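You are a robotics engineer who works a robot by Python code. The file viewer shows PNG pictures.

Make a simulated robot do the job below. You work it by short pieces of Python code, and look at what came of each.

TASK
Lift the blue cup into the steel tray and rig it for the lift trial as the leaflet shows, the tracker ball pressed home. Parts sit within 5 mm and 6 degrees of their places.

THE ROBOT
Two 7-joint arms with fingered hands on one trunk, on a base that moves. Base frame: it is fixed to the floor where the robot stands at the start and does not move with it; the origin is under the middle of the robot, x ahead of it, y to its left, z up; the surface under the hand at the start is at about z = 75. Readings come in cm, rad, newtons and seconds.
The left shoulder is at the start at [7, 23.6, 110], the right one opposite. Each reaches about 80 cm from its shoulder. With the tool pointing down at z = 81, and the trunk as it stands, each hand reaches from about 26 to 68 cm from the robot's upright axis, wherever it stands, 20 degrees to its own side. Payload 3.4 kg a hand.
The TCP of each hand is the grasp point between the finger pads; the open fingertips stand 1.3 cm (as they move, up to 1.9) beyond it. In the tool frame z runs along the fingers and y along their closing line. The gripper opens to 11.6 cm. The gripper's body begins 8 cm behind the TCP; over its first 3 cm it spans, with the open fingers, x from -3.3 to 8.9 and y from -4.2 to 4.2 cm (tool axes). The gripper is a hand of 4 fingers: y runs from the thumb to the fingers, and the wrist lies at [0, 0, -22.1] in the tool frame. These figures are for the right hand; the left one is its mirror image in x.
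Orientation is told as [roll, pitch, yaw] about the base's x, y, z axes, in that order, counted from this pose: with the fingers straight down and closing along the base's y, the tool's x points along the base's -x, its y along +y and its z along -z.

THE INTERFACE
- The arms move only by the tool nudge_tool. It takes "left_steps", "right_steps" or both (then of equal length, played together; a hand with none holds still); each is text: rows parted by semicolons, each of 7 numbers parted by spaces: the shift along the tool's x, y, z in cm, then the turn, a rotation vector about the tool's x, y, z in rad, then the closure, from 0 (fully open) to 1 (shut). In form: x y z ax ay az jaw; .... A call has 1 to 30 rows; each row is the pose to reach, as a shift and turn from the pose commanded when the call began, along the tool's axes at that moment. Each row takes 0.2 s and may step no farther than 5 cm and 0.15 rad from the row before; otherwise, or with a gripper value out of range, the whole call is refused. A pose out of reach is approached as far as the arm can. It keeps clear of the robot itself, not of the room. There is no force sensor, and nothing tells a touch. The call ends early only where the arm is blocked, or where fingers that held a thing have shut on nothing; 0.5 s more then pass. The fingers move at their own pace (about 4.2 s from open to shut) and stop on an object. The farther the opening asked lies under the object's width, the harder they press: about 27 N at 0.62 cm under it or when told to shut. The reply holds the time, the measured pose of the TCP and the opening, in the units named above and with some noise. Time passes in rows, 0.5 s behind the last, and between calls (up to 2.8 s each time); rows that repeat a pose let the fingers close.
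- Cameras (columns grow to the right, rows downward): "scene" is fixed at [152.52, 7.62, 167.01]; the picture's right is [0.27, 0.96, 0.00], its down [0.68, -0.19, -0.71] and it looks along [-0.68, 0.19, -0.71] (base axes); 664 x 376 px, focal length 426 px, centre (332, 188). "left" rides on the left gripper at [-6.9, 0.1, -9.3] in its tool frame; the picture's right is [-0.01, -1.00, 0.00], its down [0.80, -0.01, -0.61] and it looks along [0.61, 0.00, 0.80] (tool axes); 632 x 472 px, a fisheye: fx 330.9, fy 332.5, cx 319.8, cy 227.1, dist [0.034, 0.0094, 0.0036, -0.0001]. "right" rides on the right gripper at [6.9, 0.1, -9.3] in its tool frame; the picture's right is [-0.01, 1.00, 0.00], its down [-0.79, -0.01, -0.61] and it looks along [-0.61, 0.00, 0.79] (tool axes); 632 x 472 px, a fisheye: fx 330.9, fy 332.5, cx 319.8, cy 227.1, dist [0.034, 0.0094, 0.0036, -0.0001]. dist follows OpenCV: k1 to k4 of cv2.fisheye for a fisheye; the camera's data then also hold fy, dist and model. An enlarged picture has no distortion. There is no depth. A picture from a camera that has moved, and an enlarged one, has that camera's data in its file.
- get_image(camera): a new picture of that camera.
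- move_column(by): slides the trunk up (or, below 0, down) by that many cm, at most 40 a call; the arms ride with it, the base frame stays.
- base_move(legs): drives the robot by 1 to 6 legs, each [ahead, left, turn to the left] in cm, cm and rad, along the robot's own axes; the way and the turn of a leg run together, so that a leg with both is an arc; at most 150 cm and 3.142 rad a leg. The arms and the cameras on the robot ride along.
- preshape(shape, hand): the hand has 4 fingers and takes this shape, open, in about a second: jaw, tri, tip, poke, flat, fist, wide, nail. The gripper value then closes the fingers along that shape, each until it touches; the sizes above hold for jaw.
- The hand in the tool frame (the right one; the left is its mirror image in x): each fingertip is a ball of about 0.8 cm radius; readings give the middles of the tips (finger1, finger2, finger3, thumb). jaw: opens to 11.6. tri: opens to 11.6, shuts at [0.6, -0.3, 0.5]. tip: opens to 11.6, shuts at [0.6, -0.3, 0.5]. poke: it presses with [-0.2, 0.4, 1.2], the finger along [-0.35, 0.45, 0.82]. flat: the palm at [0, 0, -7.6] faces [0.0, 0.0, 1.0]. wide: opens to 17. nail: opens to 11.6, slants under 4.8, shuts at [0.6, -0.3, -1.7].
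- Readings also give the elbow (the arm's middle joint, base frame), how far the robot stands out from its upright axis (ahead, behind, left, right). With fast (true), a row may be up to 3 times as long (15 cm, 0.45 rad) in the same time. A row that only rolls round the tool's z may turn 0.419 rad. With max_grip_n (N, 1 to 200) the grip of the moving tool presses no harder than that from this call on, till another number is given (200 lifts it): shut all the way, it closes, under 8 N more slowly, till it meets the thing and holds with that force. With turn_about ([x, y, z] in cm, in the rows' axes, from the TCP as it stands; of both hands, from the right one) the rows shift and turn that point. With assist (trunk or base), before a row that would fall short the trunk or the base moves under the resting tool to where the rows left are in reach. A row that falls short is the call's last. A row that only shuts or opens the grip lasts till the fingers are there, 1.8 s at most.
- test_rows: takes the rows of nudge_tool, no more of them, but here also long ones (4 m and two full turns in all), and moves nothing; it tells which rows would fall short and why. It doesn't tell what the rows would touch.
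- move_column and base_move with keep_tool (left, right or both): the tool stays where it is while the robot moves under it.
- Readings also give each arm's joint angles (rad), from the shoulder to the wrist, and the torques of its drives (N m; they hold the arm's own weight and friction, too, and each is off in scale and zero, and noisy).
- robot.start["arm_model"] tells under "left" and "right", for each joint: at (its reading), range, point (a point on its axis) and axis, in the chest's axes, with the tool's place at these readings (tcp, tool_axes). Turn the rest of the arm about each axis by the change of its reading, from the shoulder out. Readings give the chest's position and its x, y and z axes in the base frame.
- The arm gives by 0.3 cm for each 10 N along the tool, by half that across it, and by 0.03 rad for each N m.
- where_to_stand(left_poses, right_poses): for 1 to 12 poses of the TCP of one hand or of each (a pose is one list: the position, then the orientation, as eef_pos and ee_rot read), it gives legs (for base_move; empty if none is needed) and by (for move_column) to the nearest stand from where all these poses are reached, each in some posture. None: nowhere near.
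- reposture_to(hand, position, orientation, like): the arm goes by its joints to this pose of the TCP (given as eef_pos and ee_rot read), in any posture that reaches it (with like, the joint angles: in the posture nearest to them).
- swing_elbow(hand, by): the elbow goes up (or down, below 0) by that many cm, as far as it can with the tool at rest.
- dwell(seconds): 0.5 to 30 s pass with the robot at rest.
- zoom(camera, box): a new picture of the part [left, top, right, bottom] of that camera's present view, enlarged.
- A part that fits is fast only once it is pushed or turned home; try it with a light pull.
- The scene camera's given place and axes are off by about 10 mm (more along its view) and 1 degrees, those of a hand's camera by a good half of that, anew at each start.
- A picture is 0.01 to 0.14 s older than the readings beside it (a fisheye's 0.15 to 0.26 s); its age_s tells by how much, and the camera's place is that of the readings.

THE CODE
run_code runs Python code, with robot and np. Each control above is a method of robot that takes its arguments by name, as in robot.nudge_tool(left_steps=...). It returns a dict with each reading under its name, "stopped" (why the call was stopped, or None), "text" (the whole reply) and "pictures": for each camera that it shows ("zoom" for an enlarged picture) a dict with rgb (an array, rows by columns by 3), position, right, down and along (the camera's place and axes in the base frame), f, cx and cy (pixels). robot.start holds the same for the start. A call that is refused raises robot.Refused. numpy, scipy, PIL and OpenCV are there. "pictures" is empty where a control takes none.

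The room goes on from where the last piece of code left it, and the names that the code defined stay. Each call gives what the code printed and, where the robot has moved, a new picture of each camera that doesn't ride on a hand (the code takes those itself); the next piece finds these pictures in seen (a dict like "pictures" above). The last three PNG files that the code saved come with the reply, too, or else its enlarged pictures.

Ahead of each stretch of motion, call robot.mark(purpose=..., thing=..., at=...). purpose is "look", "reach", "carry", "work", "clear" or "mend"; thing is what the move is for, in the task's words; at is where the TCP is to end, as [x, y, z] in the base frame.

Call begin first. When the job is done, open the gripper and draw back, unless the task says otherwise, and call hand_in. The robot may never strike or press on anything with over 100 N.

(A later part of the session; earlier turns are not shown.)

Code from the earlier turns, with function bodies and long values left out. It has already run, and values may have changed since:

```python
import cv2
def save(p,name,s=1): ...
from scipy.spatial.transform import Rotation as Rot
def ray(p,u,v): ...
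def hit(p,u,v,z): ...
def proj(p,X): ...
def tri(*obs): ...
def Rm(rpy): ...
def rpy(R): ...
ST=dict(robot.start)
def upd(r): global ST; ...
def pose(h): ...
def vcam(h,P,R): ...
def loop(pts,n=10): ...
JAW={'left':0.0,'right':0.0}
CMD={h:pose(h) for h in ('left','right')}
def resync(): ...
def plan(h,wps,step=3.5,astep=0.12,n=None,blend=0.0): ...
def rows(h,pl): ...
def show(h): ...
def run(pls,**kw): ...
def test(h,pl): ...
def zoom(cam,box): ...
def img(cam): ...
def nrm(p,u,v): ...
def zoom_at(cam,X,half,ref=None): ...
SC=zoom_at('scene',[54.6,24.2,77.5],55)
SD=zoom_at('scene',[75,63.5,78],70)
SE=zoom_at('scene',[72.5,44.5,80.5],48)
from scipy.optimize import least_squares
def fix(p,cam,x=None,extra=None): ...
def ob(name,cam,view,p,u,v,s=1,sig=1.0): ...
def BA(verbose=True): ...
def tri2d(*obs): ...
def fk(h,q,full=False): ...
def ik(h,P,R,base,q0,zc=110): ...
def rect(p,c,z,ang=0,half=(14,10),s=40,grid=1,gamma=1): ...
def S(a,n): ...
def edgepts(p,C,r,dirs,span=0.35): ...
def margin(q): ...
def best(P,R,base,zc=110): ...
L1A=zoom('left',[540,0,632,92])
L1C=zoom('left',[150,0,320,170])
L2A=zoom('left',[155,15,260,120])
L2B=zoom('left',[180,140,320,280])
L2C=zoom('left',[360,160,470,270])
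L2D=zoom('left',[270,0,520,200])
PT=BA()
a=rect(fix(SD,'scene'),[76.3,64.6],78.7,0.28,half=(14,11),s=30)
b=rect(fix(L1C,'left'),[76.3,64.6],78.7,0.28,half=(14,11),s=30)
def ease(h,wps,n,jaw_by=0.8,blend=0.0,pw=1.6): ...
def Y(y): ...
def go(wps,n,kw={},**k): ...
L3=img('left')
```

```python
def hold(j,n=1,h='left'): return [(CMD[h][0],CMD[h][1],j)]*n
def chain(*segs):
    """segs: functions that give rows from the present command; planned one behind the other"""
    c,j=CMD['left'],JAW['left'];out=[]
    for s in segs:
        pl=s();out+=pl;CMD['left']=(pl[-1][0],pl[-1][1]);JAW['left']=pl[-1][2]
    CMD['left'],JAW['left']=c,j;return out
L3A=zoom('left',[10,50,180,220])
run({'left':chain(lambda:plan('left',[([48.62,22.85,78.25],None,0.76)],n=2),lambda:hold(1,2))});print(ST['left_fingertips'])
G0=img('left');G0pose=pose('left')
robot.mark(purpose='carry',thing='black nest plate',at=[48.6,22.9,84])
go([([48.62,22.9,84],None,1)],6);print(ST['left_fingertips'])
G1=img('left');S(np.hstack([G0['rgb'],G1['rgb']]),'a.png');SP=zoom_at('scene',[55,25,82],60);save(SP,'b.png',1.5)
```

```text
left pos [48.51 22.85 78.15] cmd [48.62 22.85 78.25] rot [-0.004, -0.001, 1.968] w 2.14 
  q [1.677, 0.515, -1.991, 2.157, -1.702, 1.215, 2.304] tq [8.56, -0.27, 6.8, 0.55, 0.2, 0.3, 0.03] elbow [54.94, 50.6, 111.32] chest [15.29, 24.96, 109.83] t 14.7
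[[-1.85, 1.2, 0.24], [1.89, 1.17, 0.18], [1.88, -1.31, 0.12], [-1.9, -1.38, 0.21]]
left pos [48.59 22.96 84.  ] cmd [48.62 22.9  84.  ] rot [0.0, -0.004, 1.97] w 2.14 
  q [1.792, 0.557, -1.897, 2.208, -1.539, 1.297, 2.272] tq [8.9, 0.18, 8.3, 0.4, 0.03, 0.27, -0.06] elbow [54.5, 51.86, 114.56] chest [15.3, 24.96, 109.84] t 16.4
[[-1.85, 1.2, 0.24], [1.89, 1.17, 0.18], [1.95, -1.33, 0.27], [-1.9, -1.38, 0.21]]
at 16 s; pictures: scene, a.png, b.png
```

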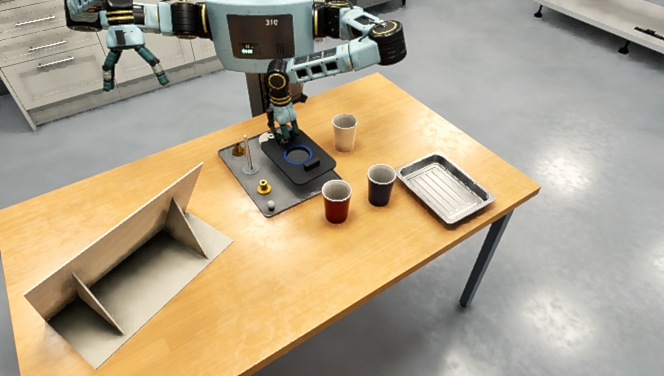

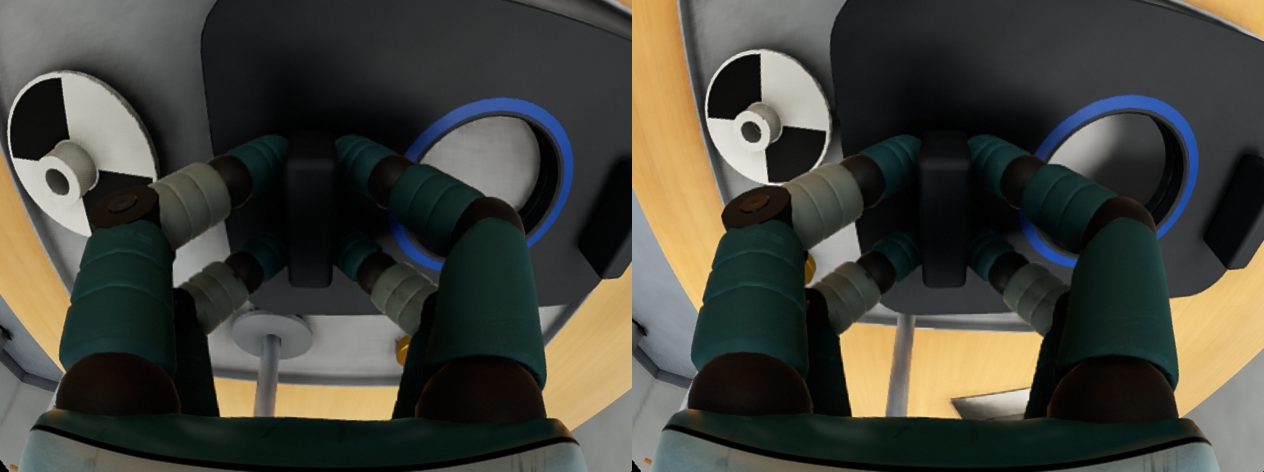

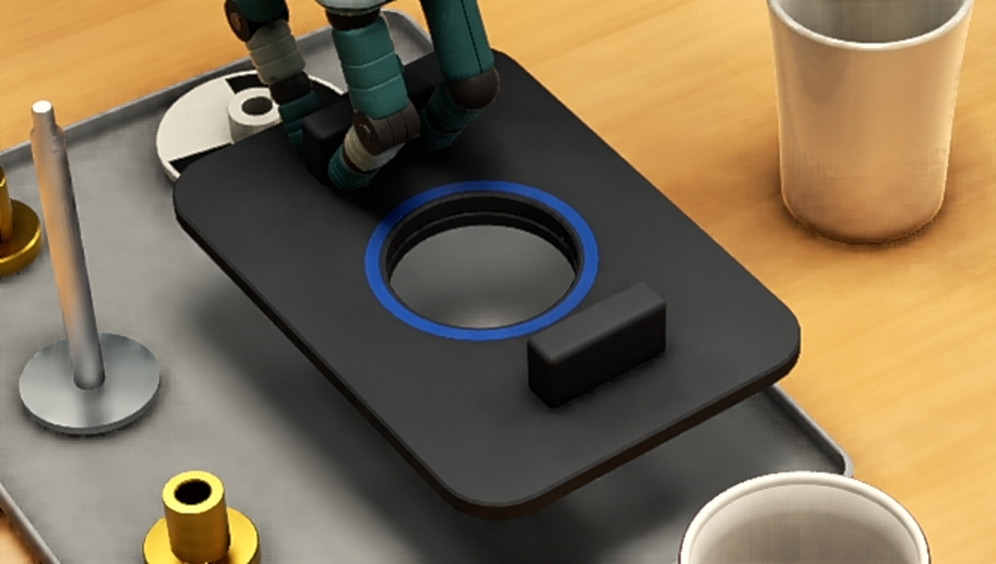

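```python
TC=np.array([75.68,64.94]);TA=0.275
tp=TC-7.28*np.array([np.cos(TA),np.sin(TA)])
robot.mark(purpose='carry',thing='black nest plate',at=[tp[0],tp[1],85])
go([([48.9,23.5,94],None,1),([tp[0],tp[1]-1,94],Y(TA+np.pi/2),1),([tp[0],tp[1],85],None,1)],24,blend=0.8)
L4=img('left');L4R=zoom('left',[390,70,600,280]);SP=zoom_at('scene',[75.7,65,81],72)
save(L4,'a.png',1.5);save(SP,'b.png',2)
```

```text
left pos [68.73 63.01 85.02] cmd [68.67 62.96 85.  ] rot [0.001, -0.005, 1.848] w 2.13 
  q [1.703, 1.506, -1.792, 1.621, -1.571, 1.484, 0.651] tq [6.47, -1.04, 9.99, 0.52, -0.06, -0.02, -0.04] elbow [39.34, 71.3, 110.1] chest [15.32, 25.21, 109.93] t 22.3
at 22 s; pictures: scene, a.png, b.png
```

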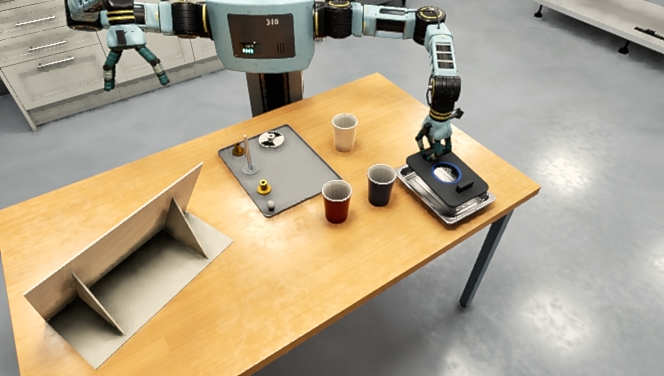

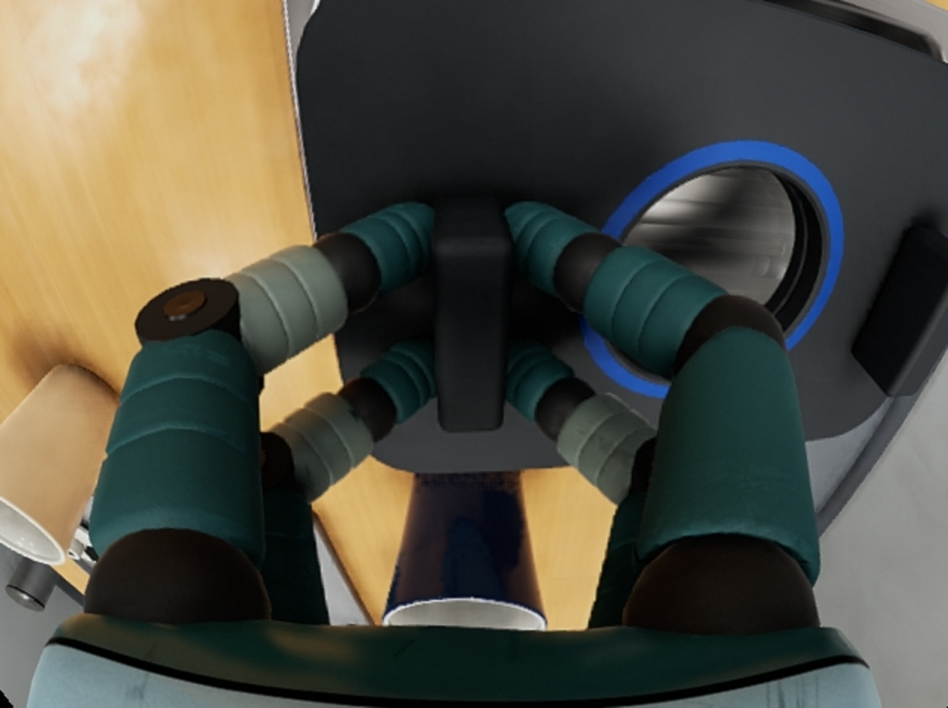

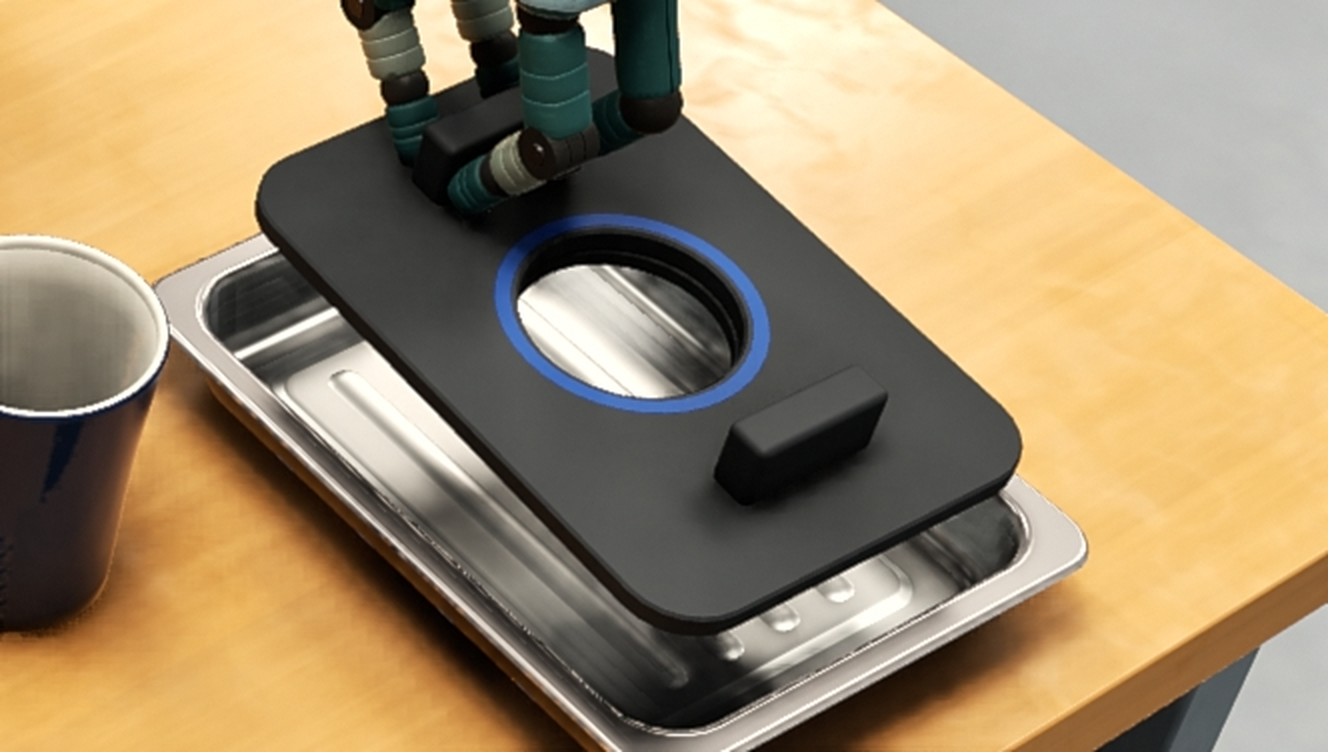

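```python
def circ(C,r,n=(0,0,1),N=72):
    n=np.array(n,float);n/=np.linalg.norm(n);a=np.cross([0,1,0],n);a/=np.linalg.norm(a);b=np.cross(n,a);t=np.linspace(0,2*np.pi,N,endpoint=False)
    return np.array(C)+r*(np.cos(t)[:,None]*a+np.sin(t)[:,None]*b)
def ringedges(p,g,C,r,n=(0,0,1),span=.5,thr=25,N=90,blur=0.8,win=10):
    """points where g falls going outward"""
    g=cv2.GaussianBlur(g.astype(np.float32),(0,0),blur);out=[];t=np.linspace(r-span,r+span,101)
    for w in circ([0,0,0],1,n,N):
        uv=proj(p,np.array(C)+t[:,None]*w).astype(np.float32)
        if uv.min()<2 or uv[:,0].max()>g.shape[1]-2 or uv[:,1].max()>g.shape[0]-2: continue
        v=cv2.remap(g,uv[None,:,0]-.5,uv[None,:,1]-.5,cv2.INTER_CUBIC)[0];d=np.convolve(np.gradient(v),np.ones(5)/5,'same');k=np.argmin(d)
        if 3<k<97 and v[max(k-win,0)]-v[min(k+win,100)]>thr: out.append(uv[k])
    return np.array(out)
def fitcirc(views,C,r,fixr=False,flat=False,fixz=False,n0=(0,0)):
    RS=[(ray(p,*e[0])[0],np.array([ray(p,*u)[1] for u in e])) for p,e in views]
    def un(x):
        n=np.array([n0[0],n0[1],1]) if flat else np.array([x[3],x[4],1]);return np.array([x[0],x[1],C[2] if fixz else x[2]]),n/np.linalg.norm(n),(r if fixr else x[5])
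    def f(x):
        c,n,rr=un(x);return np.concatenate([np.linalg.norm(o+D*(((c-o)@n)/(D@n))[:,None]-c,axis=1)-rr for o,D in RS])
    s=least_squares(f,np.r_[C,n0,r],loss='cauchy',f_scale=.02);return (*un(s.x),float(np.median(np.abs(s.fun))),[len(e) for p,e in views])
def blue(p): a=p['rgb'].astype(float);return a[...,2]-a[...,0]
def ringfit(ps,C,r=4.3,**k):
    n=(0,0,1)
    for sp in (.9,.4):
        res=fitcirc([(p,ringedges(p,blue(p),C,r,n,sp)) for p in ps],C,r,**k);C,n,r=res[:3]
    return res
print(ringfit([fix(L2D,'left'),fix(SC,'scene'),fix(L1A,'left'),fix(L3,'left')],[55.2,25.55,76.8]))
print(ringfit([fix(L4R,'left'),fix(SP,'scene')],[75.7,64.9,83.2]))
print(ringfit([fix(L4R,'left')],[75.7,64.9,83.2],fixr=True))
res=ringfit([fix(L4R,'left'),fix(SP,'scene')],[75.7,64.9,83.2])
def rrect(hx,hy,r): return np.concatenate([[[sx*(hx-r)+r*np.cos(t),sy*(hy-r)+r*np.sin(t),0] for t in np.linspace(a,a+np.pi/2,6)] for sx,sy,a in ((1,1,0),(-1,1,np.pi/2),(-1,-1,np.pi),(1,-1,1.5*np.pi))])
def overlay(p,curves,s=2,dots=False):
    a=cv2.resize(p['rgb'],None,fx=s,fy=s,interpolation=cv2.INTER_CUBIC)
    for X,col in curves:
        uv=(proj(p,X)*s-.5)
        if dots:
            for u in uv: cv2.circle(a,(int(round(u[0])),int(round(u[1]))),1,col,-1)
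        else: cv2.polylines(a,[(uv*16).astype(np.int32)],True,col,1,cv2.LINE_AA,4)
    return a
n=res[1];Rp=Rot.from_rotvec(np.cross([0,0,1],n))*Rot.from_euler('z',TA)
cur=[(loop(Rp.apply(rrect(10.9,7.55,2.2))+res[0]),(255,0,0)),(loop(Rot.from_euler('z',TA).apply(rrect(12.7,9.35,1.4))+[*TC,78.45]),(0,255,0))]
S(overlay(fix(SP,'scene'),cur),'a.png');S(overlay(fix(L4,'left'),cur),'b.png')
```

```text
(array([55.22, 25.56, 76.94]), array([-0., -0.,  1.]), np.float64(4.281738545868397), 0.020358832259929738, [90, 90, 90, 68])
(array([75.7 , 64.94, 83.26]), array([0.07, 0.  , 1.  ]), np.float64(4.269500064605638), 0.00928086001394135, [59, 84])
(array([75.81, 64.91, 83.14]), array([0.07, 0.01, 1.  ]), 4.3, 0.00453376409944628, [58])
at 22 s; pictures: a.png, b.png
```

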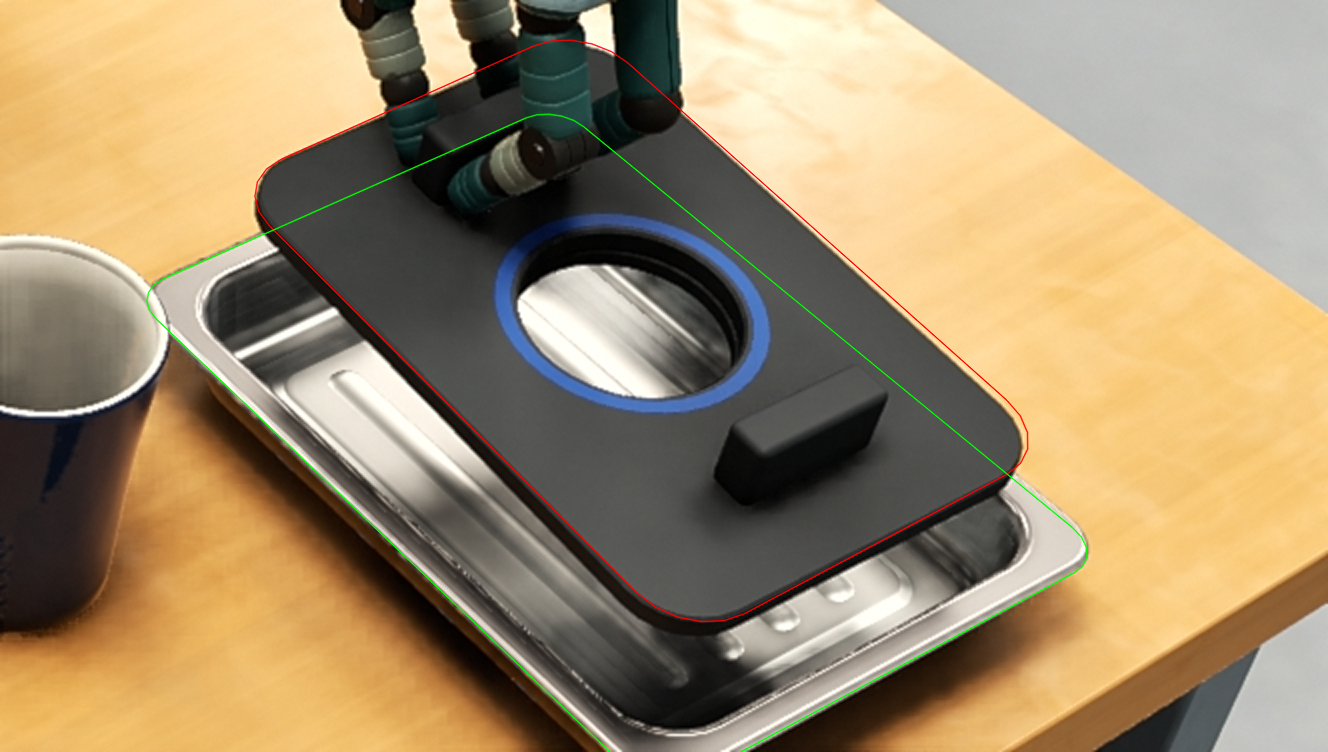

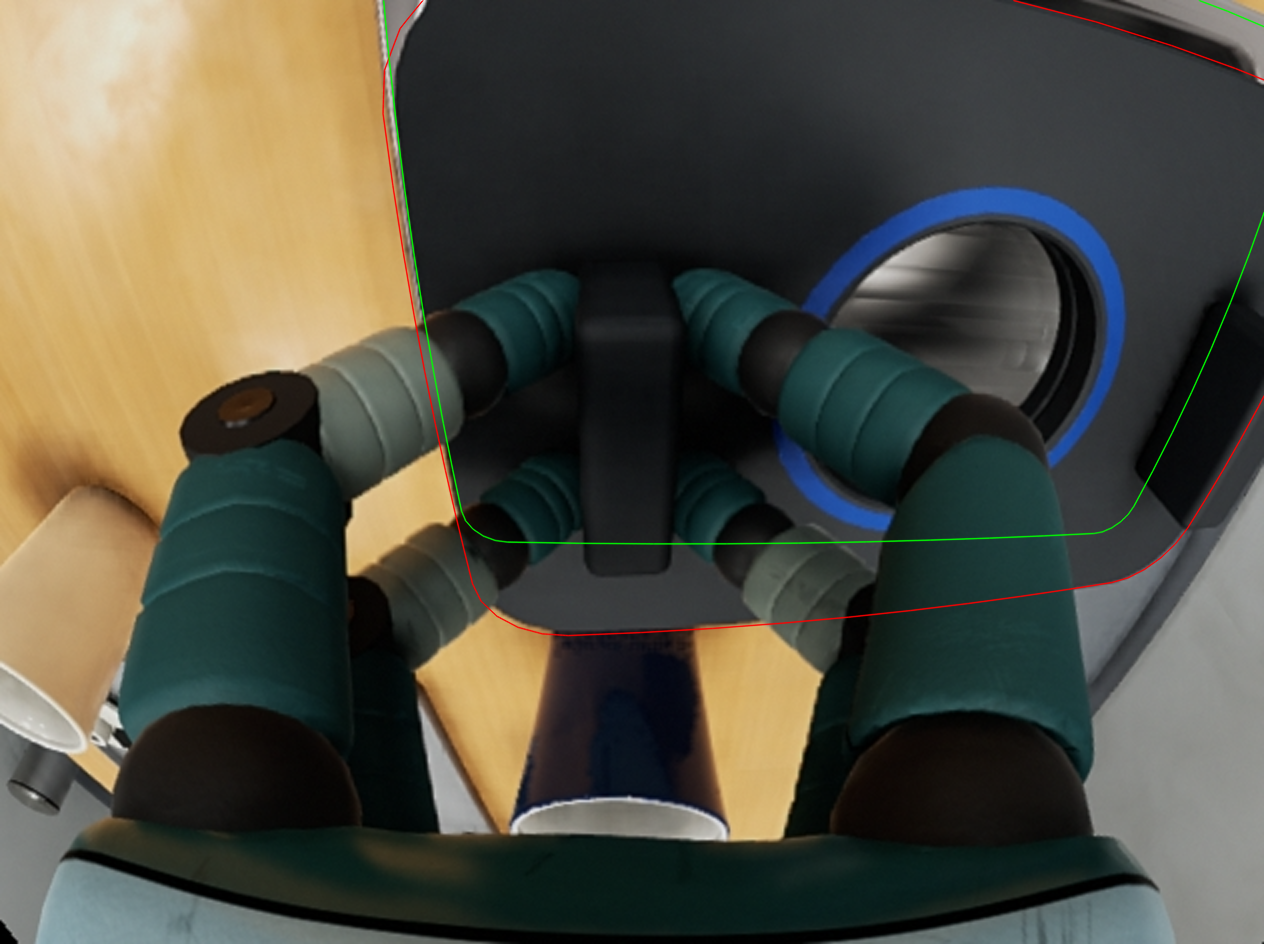

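```python
def carry_to(obj_now,obj_goal,Rd=None):
    """commanded pose that takes a held point to its goal, turned by Rd"""
    Rd=np.eye(3) if Rd is None else Rd
    P,R=pose('left');return np.array(obj_goal)+Rd@(P-np.array(obj_now)),Rd@R
Rd=Rot.from_rotvec(-0.92*np.cross([0,0,1],[0.069,0.012,1])).as_matrix()
P,R=carry_to([75.72,64.93,83.24],[75.70,64.95,77.1],Rd);print(P,rpy(R))
robot.mark(purpose='carry',thing='black nest plate',at=list(P))
go([(P+[0,0,3.6],R,1),(P,R,1)],10)
L5=img('left');L5R=zoom('left',[390,70,600,280]);SP=zoom_at('scene',[75.7,65,78],72)
print(ringfit([fix(L5R,'left'),fix(SP,'scene')],[75.7,64.9,77.1]),ST['left_fingertips'])
save(L5,'a.png',1.5);S(overlay(fix(SP,'scene'),cur[1:]),'b.png')
```

```text
[68.61 63.01 78.41] [-0.06  0.    1.85]
left pos [68.55 63.06 78.5 ] cmd [68.61 63.01 78.41] rot [-0.061, 0.002, 1.849] w 2.13 
  q [1.576, 1.513, -1.857, 1.648, -1.634, 1.241, 0.686] tq [6.09, -0.39, 9.47, 0.7, -0.12, -0.29, -0.04] elbow [38.92, 71.32, 109.08] chest [15.33, 25.22, 109.93] t 24.8
(array([75.61, 64.97, 77.22]), array([0.02, 0.01, 1.  ]), np.float64(4.250885291366655), 0.02718383998302265, [59, 86]) [[-1.92, 1.15, 0.19], [1.89, 1.17, 0.18], [1.84, -1.33, 0.3], [-1.9, -1.38, 0.21]]
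at 25 s; pictures: scene, a.png, b.png
```

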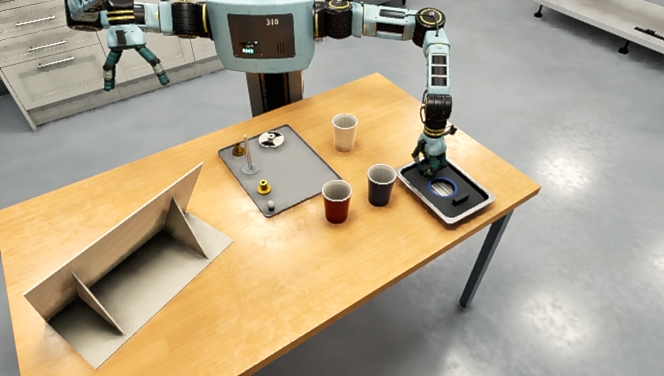

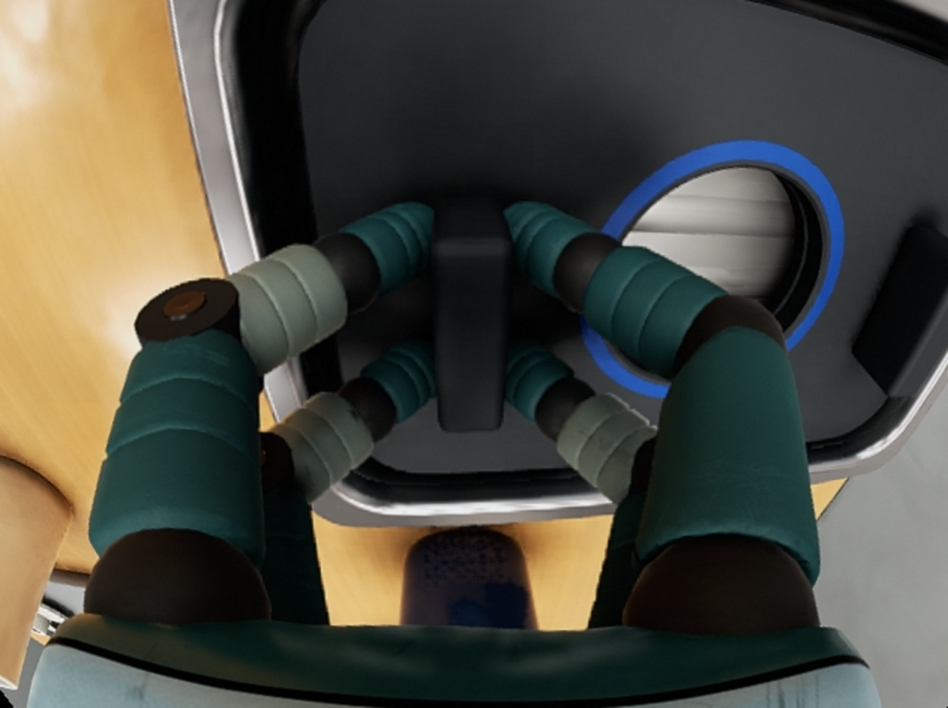

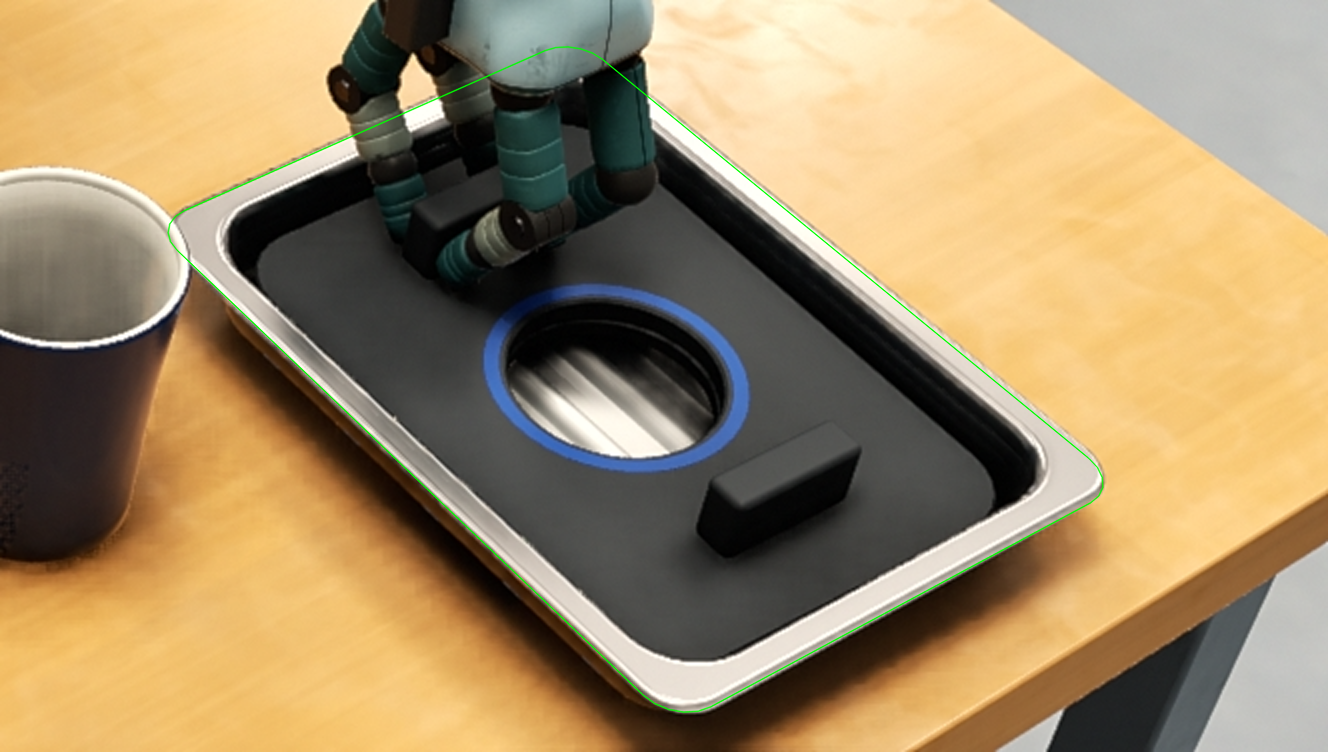

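```python
P=CMD['left'][0]+[0.03,-0.02,-0.35]
run({'left':plan('left',[(P,None,1)],n=2)})
a=zoom('left',[390,70,600,280]);print(ringfit([fix(a,'left')],[75.7,64.9,76.9],4.28,fixr=True))
robot.mark(purpose='clear',thing='black nest plate',at=[70,60,93])
run({'left':chain(lambda:hold(0.72,1),lambda:ease('left',[(P+[0,0,7],None,0.6),([70,60,93],Y(1.85),0.4)],9,jaw_by=1,blend=.6))})
L6=img('left');L6R=zoom('left',[230,0,560,260]);SP=zoom_at('scene',[75.7,65,78],72)
print(ringfit([fix(L6R,'left'),fix(SP,'scene')],[75.7,64.9,76.9]))
S(overlay(fix(L6,'left'),cur[1:]),'a.png');S(overlay(fix(SP,'scene'),cur[1:]),'b.png')
```

```text
left pos [68.6  62.99 78.13] cmd [68.64 62.99 78.06] rot [-0.062, 0.003, 1.848] w 2.13 
  q [1.569, 1.508, -1.859, 1.644, -1.634, 1.229, 0.689] tq [5.36, -0.31, 8.5, 0.72, -0.04, -0.24, -0.1] elbow [38.91, 71.31, 109.25] chest [15.28, 25.2, 109.93] t 25.6
(array([75.68, 64.86, 76.94]), array([0., 0., 1.]), 4.28, 0.0032160300889181315, [59])
left pos [70.13 60.06 92.97] cmd [70. 60. 93.] rot [-0.006, -0.003, 1.848] w 6.92 
  q [1.742, 1.419, -1.602, 1.602, -1.55, 1.703, 0.721] tq [6.73, -1.82, 8.69, 0.24, 0.05, 0.15, -0.07] elbow [41.36, 70.17, 111.0] chest [15.3, 25.18, 109.93] t 28.7
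(array([75.62, 64.91, 77.  ]), array([0.01, 0.02, 1.  ]), np.float64(4.27083891016687), 0.023490887282901607, [90, 90])
at 29 s; pictures: scene, a.png, b.png
```

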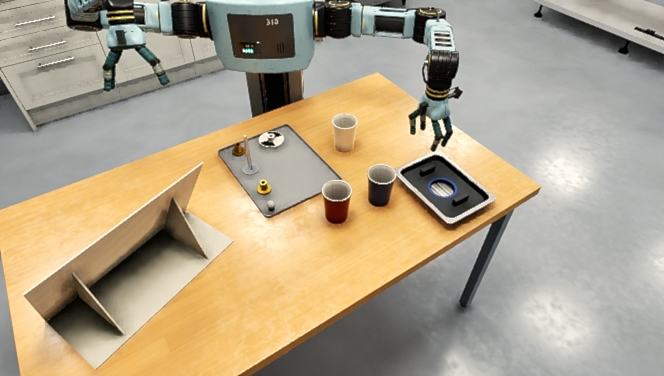

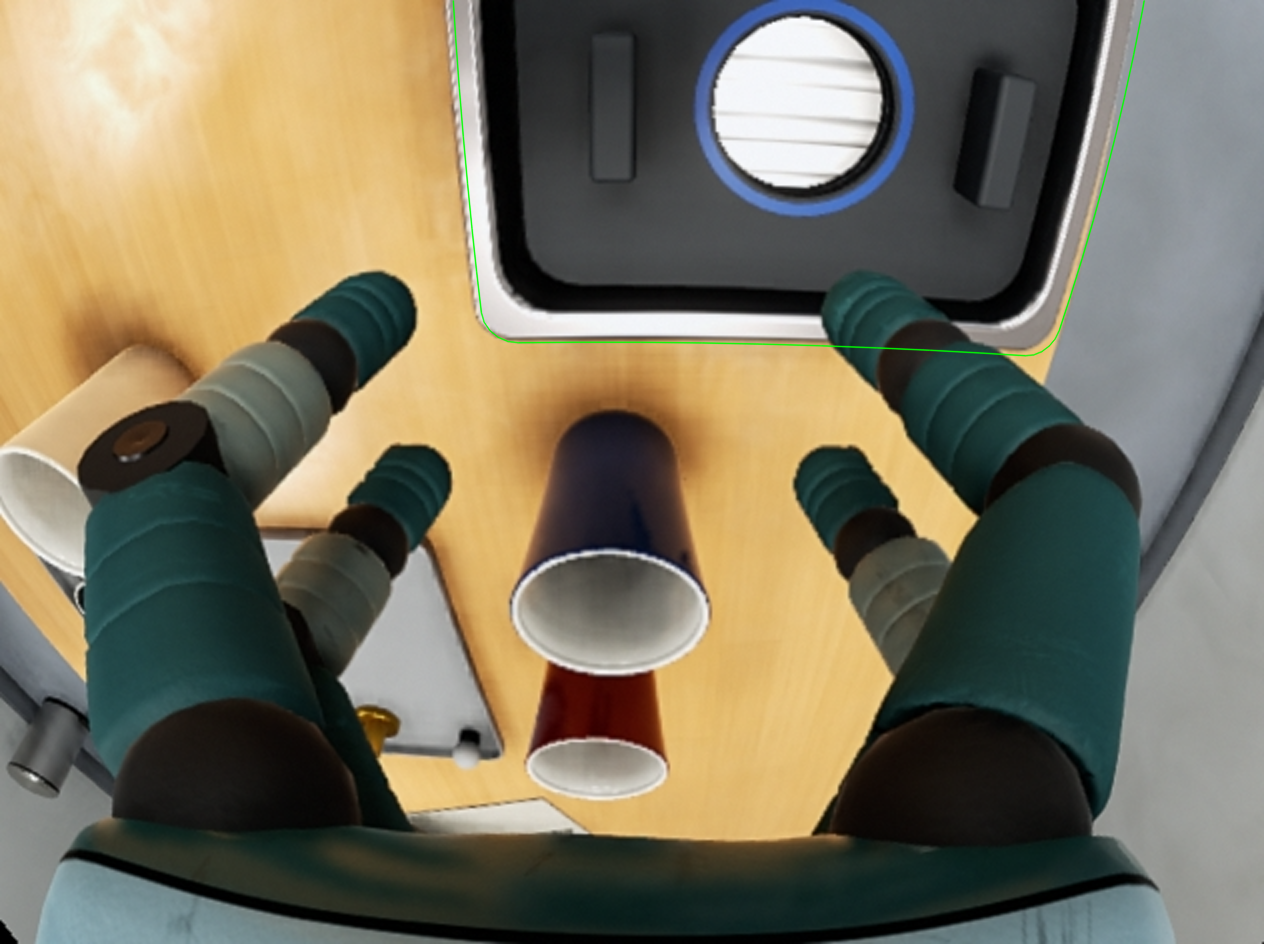

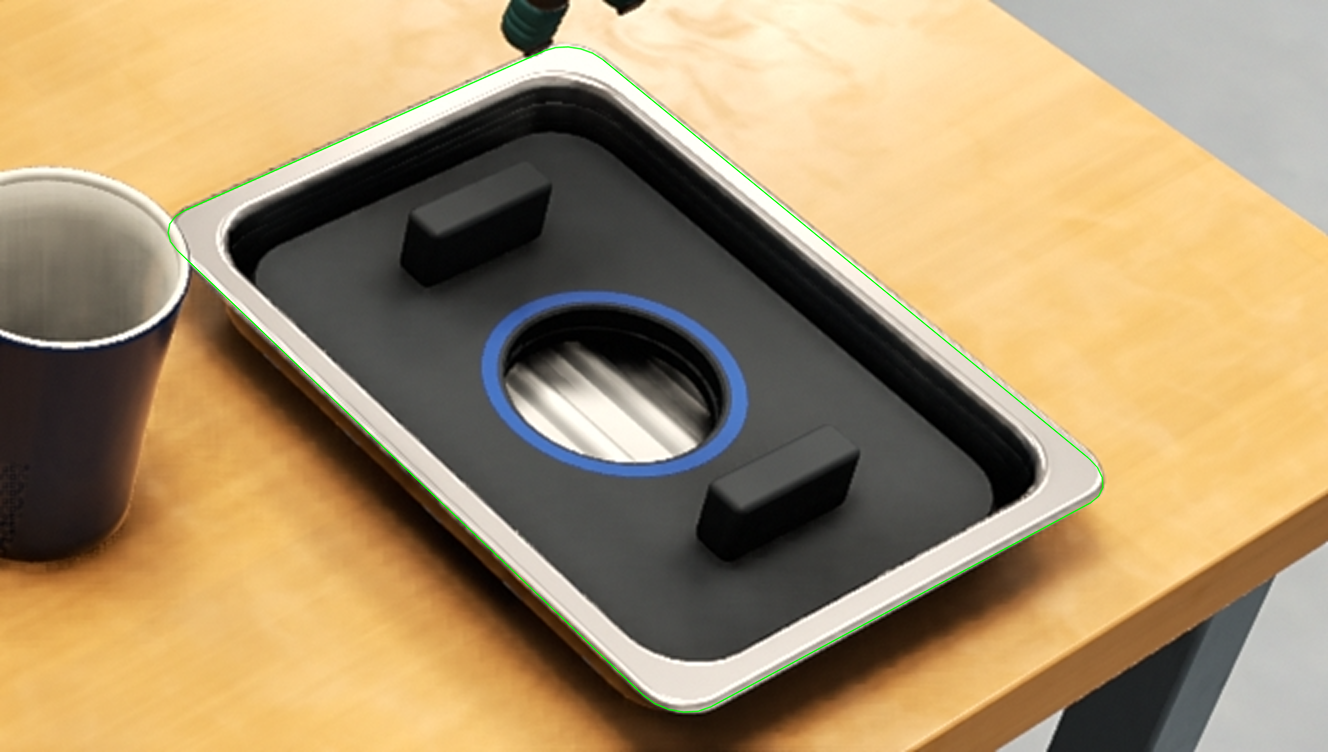

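```python
print(ringfit([fix(L6R,'left')],[75.7,64.9,76.9],4.28,fixr=True,flat=True),ringfit([fix(SP,'scene')],[75.7,64.9,76.92],flat=True,fixz=True))
a=rect(fix(L6R,'left'),[75.65,64.9],76.92,TA,half=(14,11),s=30,gamma=.6);b=rect(fix(L6R,'left'),[75.65,64.9],78.5,TA,half=(14,11),s=30,gamma=.6);S(np.hstack([a,b]),'a.png')
L6C=zoom('left',[235,195,380,345])
def gray(p): return p['rgb'].astype(float).mean(2)
cc=[(circ([73.37,45.71,85.44],3.95),(255,0,0)),(circ([73.37,45.71,75.8],3.2),(0,255,0))]
S(overlay(fix(L6C,'left'),cc,1.5),'b.png');S(overlay(fix(SE,'scene'),cc),'c.png')
```

```text
(array([75.62, 64.88, 76.93]), array([0., 0., 1.]), 4.28, 0.00882200241181419, [90]) (array([75.57, 65.05, 76.92]), array([0., 0., 1.]), np.float64(4.290849800101102), 0.015281027963760518, [90])
at 29 s; pictures: a.png, b.png, c.png
```

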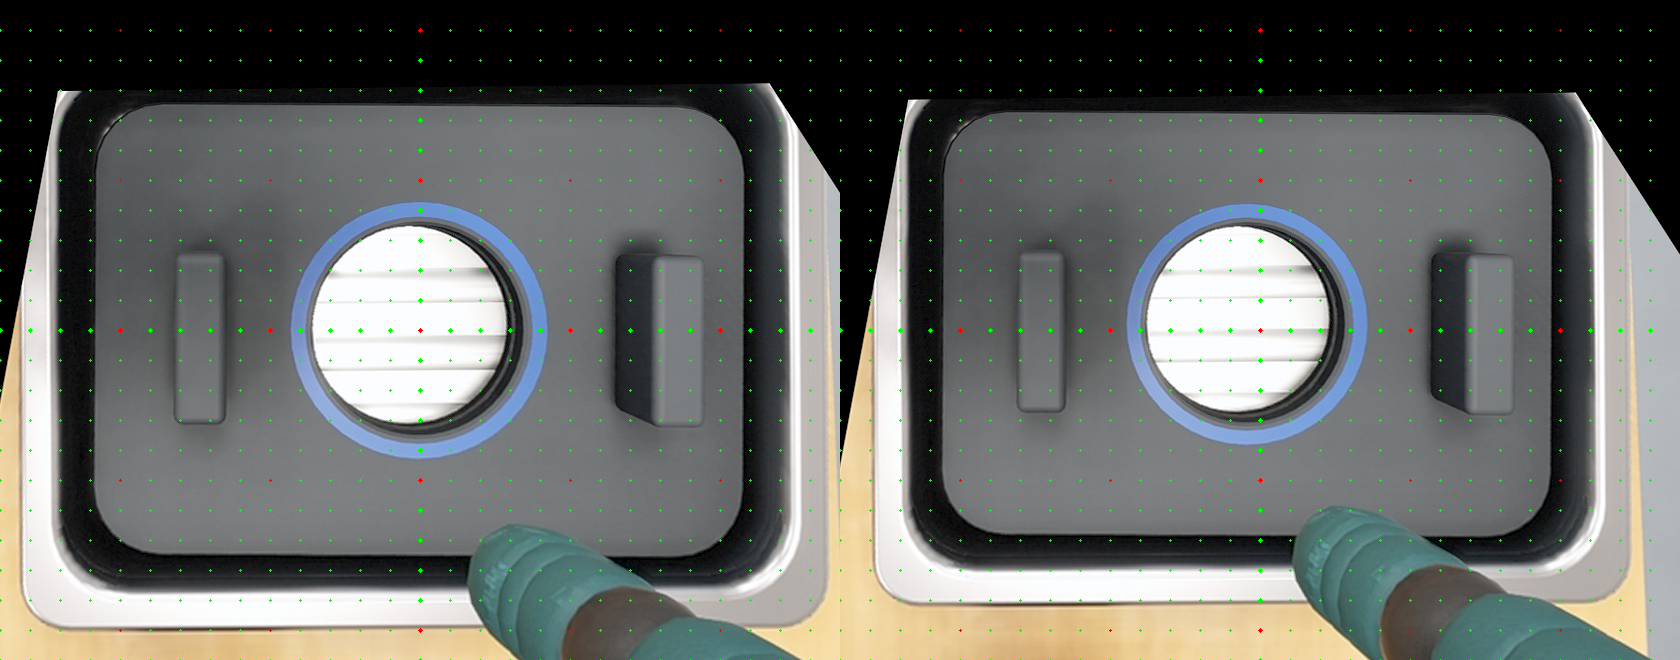

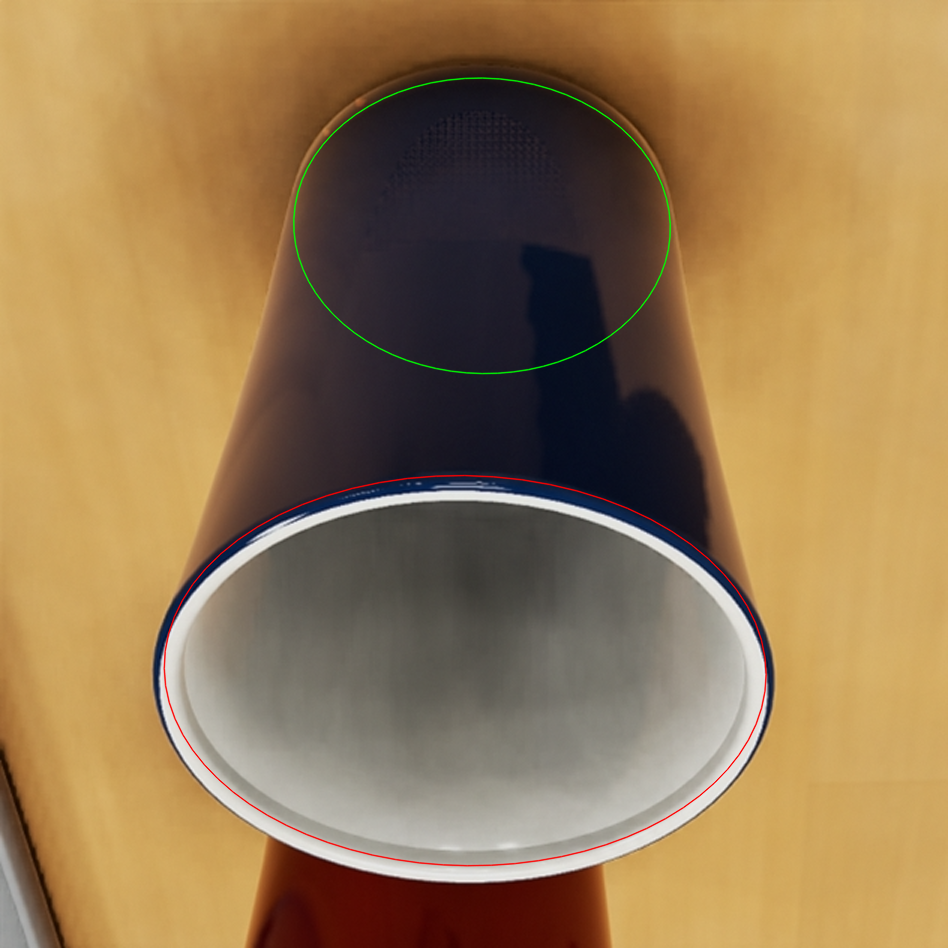

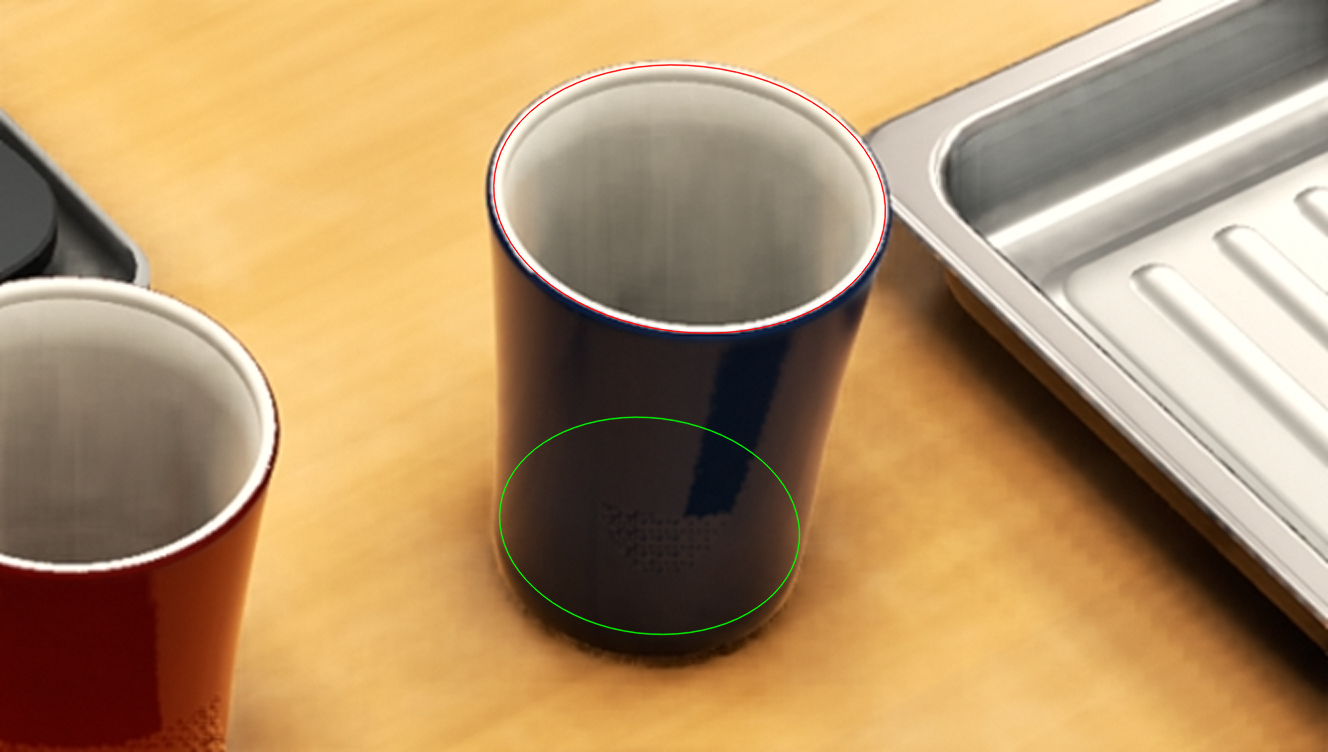

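```python
RING=np.array([75.62,64.9])
robot.mark(purpose='reach',thing='blue cup',at=[73.45,45.6,83.2])
go([([73.45,45.6,91],None,0.17),([73.45,45.6,83.2],None,0.17)],12,jaw_by=.4,blend=.7)
L7=img('left');L7R=zoom('left',[130,60,500,430])
def rimfit(ps,C,r=3.9,sp=(.5,.25),**k):
    n=(0,0,1)
    for s_ in sp:
        res=fitcirc([(p,ringedges(p,p['rgb'][...,2],C,r,n,s_,thr=30)) for p in ps],C,r,**k);C,n,r=res[:3]
    return res
res=rimfit([fix(L7R,'left'),fix(L6C,'left'),fix(SE,'scene')],[73.45,45.6,85.6],flat=True);print(res)
print(rimfit([fix(L7R,'left')],res[0],res[2],flat=True,fixz=True))
S(overlay(fix(L7R,'left'),[(circ(res[0],res[2]),(255,0,0))],1.5),'a.png')
```

```text
left pos [73.39 45.65 83.31] cmd [73.45 45.6  83.2 ] rot [-0.001, 0.0, 1.85] w 9.77 
  q [1.614, 1.056, -1.763, 1.539, -1.546, 1.415, 1.018] tq [8.41, -0.46, 8.76, 0.33, 0.03, -0.03, -0.08] elbow [48.84, 63.63, 110.06] chest [15.39, 25.05, 109.96] t 31.9
(array([73.38, 45.59, 85.6 ]), array([0., 0., 1.]), np.float64(3.986320686944396), 0.011919731495958263, [84, 90, 90])
(array([73.37, 45.59, 85.6 ]), array([0., 0., 1.]), np.float64(3.9844501917117445), 0.004146490839874284, [84])
at 32 s; pictures: scene, a.png
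```

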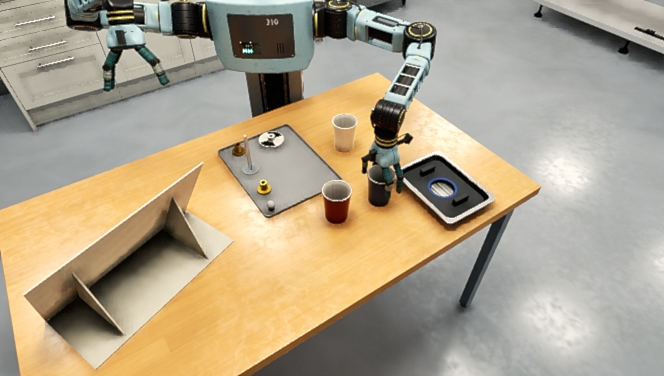

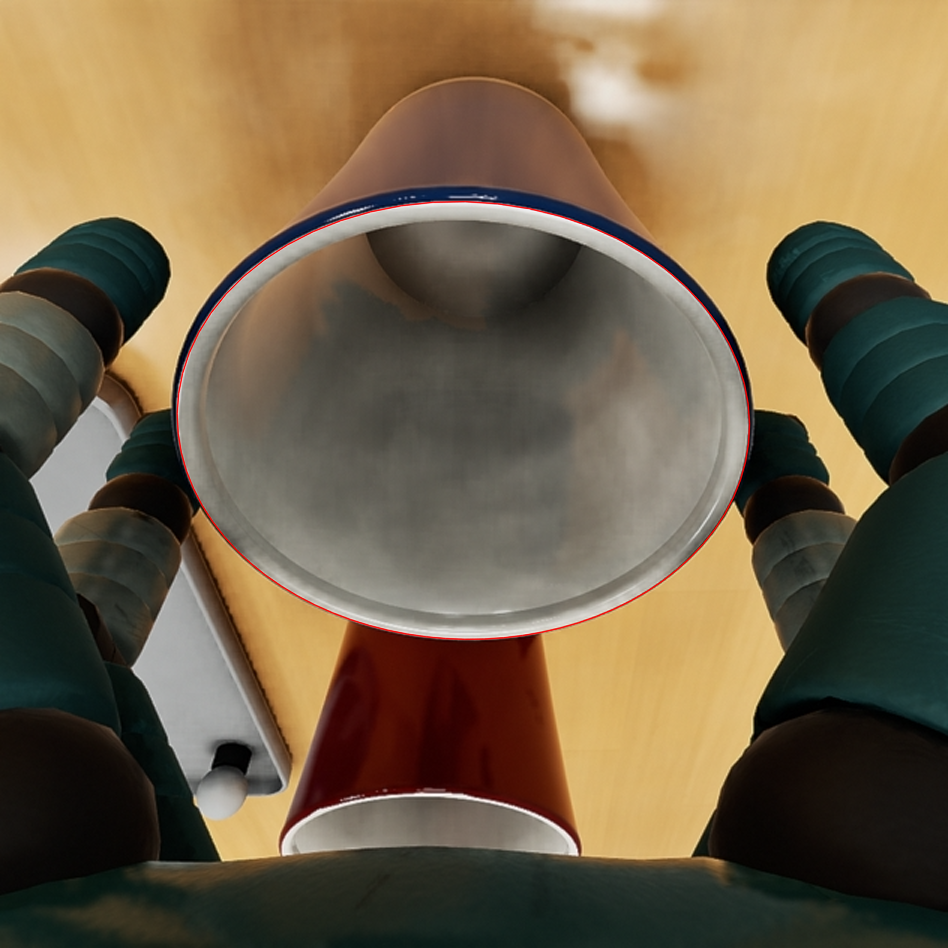

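```python
run({'left':hold(1,1)},max_grip_n=16);print(ST['left_fingertips'])
a=zoom('left',[130,60,500,430]);res=rimfit([fix(a,'left')],[73.38,45.59,85.6],3.985,fixr=True);print(res)
S(overlay(fix(a,'left'),[(circ(res[0],res[2],res[1]),(255,0,0))],1.5),'a.png')
```

```text
left pos [73.43 45.52 83.26] cmd [73.45 45.6  83.2 ] rot [-0.001, 0.0, 1.85] w 6.05 
  q [1.613, 1.054, -1.763, 1.539, -1.546, 1.414, 1.018] tq [9.51, 0.0, 9.02, 0.41, 0.01, 0.07, -0.05] elbow [48.84, 63.63, 110.06] chest [15.42, 25.06, 109.96] t 34.3
[[-1.88, 4.0, 0.43], [1.86, 3.97, 0.34], [1.89, -3.91, 0.36], [-1.87, -3.76, 0.4]]
(array([73.34, 45.61, 85.6 ]), array([-0.,  0.,  1.]), 3.985, 0.0040716894140624404, [89])
at 34 s; pictures: scene, a.png
```

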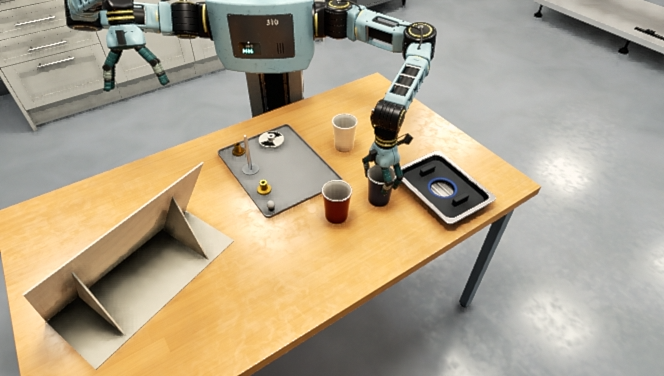

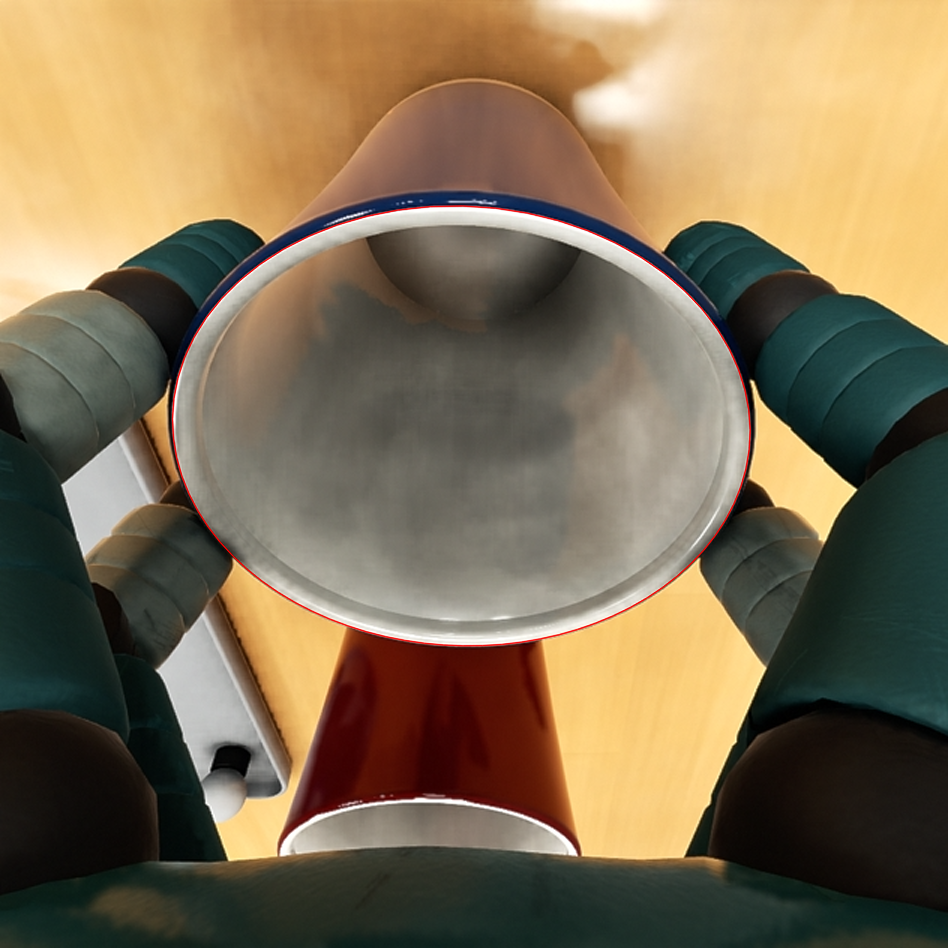

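```python
robot.mark(purpose='carry',thing='blue cup',at=[75.65,64.88,86.8])
go([([73.45,45.6,91],None,1),([75.65,64.88,91],None,1),([75.65,64.88,86.8],None,1)],14,blend=.7)
a=zoom('left',[130,40,500,430]);b=zoom('left',[220,20,420,220]);SP=zoom_at('scene',[75.7,65,80],55)
res=rimfit([fix(a,'left')],[75.62,64.9,89.1],3.985,fixr=True);print(res,res[1]*100,'foot',res[0]-res[1]*10.6)
rr=ringfit([fix(b,'left')],[75.62,64.9,76.92],4.28,fixr=True,flat=True,fixz=True);print(rr)
cc=[(circ(res[0],res[2],res[1]),(255,0,0)),(circ(res[0]-res[1]*10,3.25,res[1]),(255,0,0)),(circ(rr[0],4.28),(0,255,0))]
S(overlay(fix(a,'left'),cc,1.5),'a.png');S(overlay(fix(SP,'scene'),cc),'b.png')
```

```text
left pos [75.63 64.79 86.74] cmd [75.65 64.88 86.8 ] rot [-0.001, 0.0, 1.85] w 6.05 
  q [1.682, 1.257, -1.754, 1.187, -1.51, 1.508, 0.464] tq [8.53, -0.94, 8.65, 0.33, 0.0, 0.08, -0.01] elbow [45.26, 67.64, 110.73] chest [15.26, 25.1, 110.01] t 38.3
(array([75.74, 64.89, 89.21]), array([-0., -0.,  1.]), 3.985, 0.0024324934701849266, [88]) [ -0.18  -0.25 100.  ] foot [75.76 64.92 78.61]
(array([75.67, 64.85, 76.92]), array([0., 0., 1.]), 4.28, 0.006116240628361247, [47])
at 38 s; pictures: scene, a.png, b.png
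```

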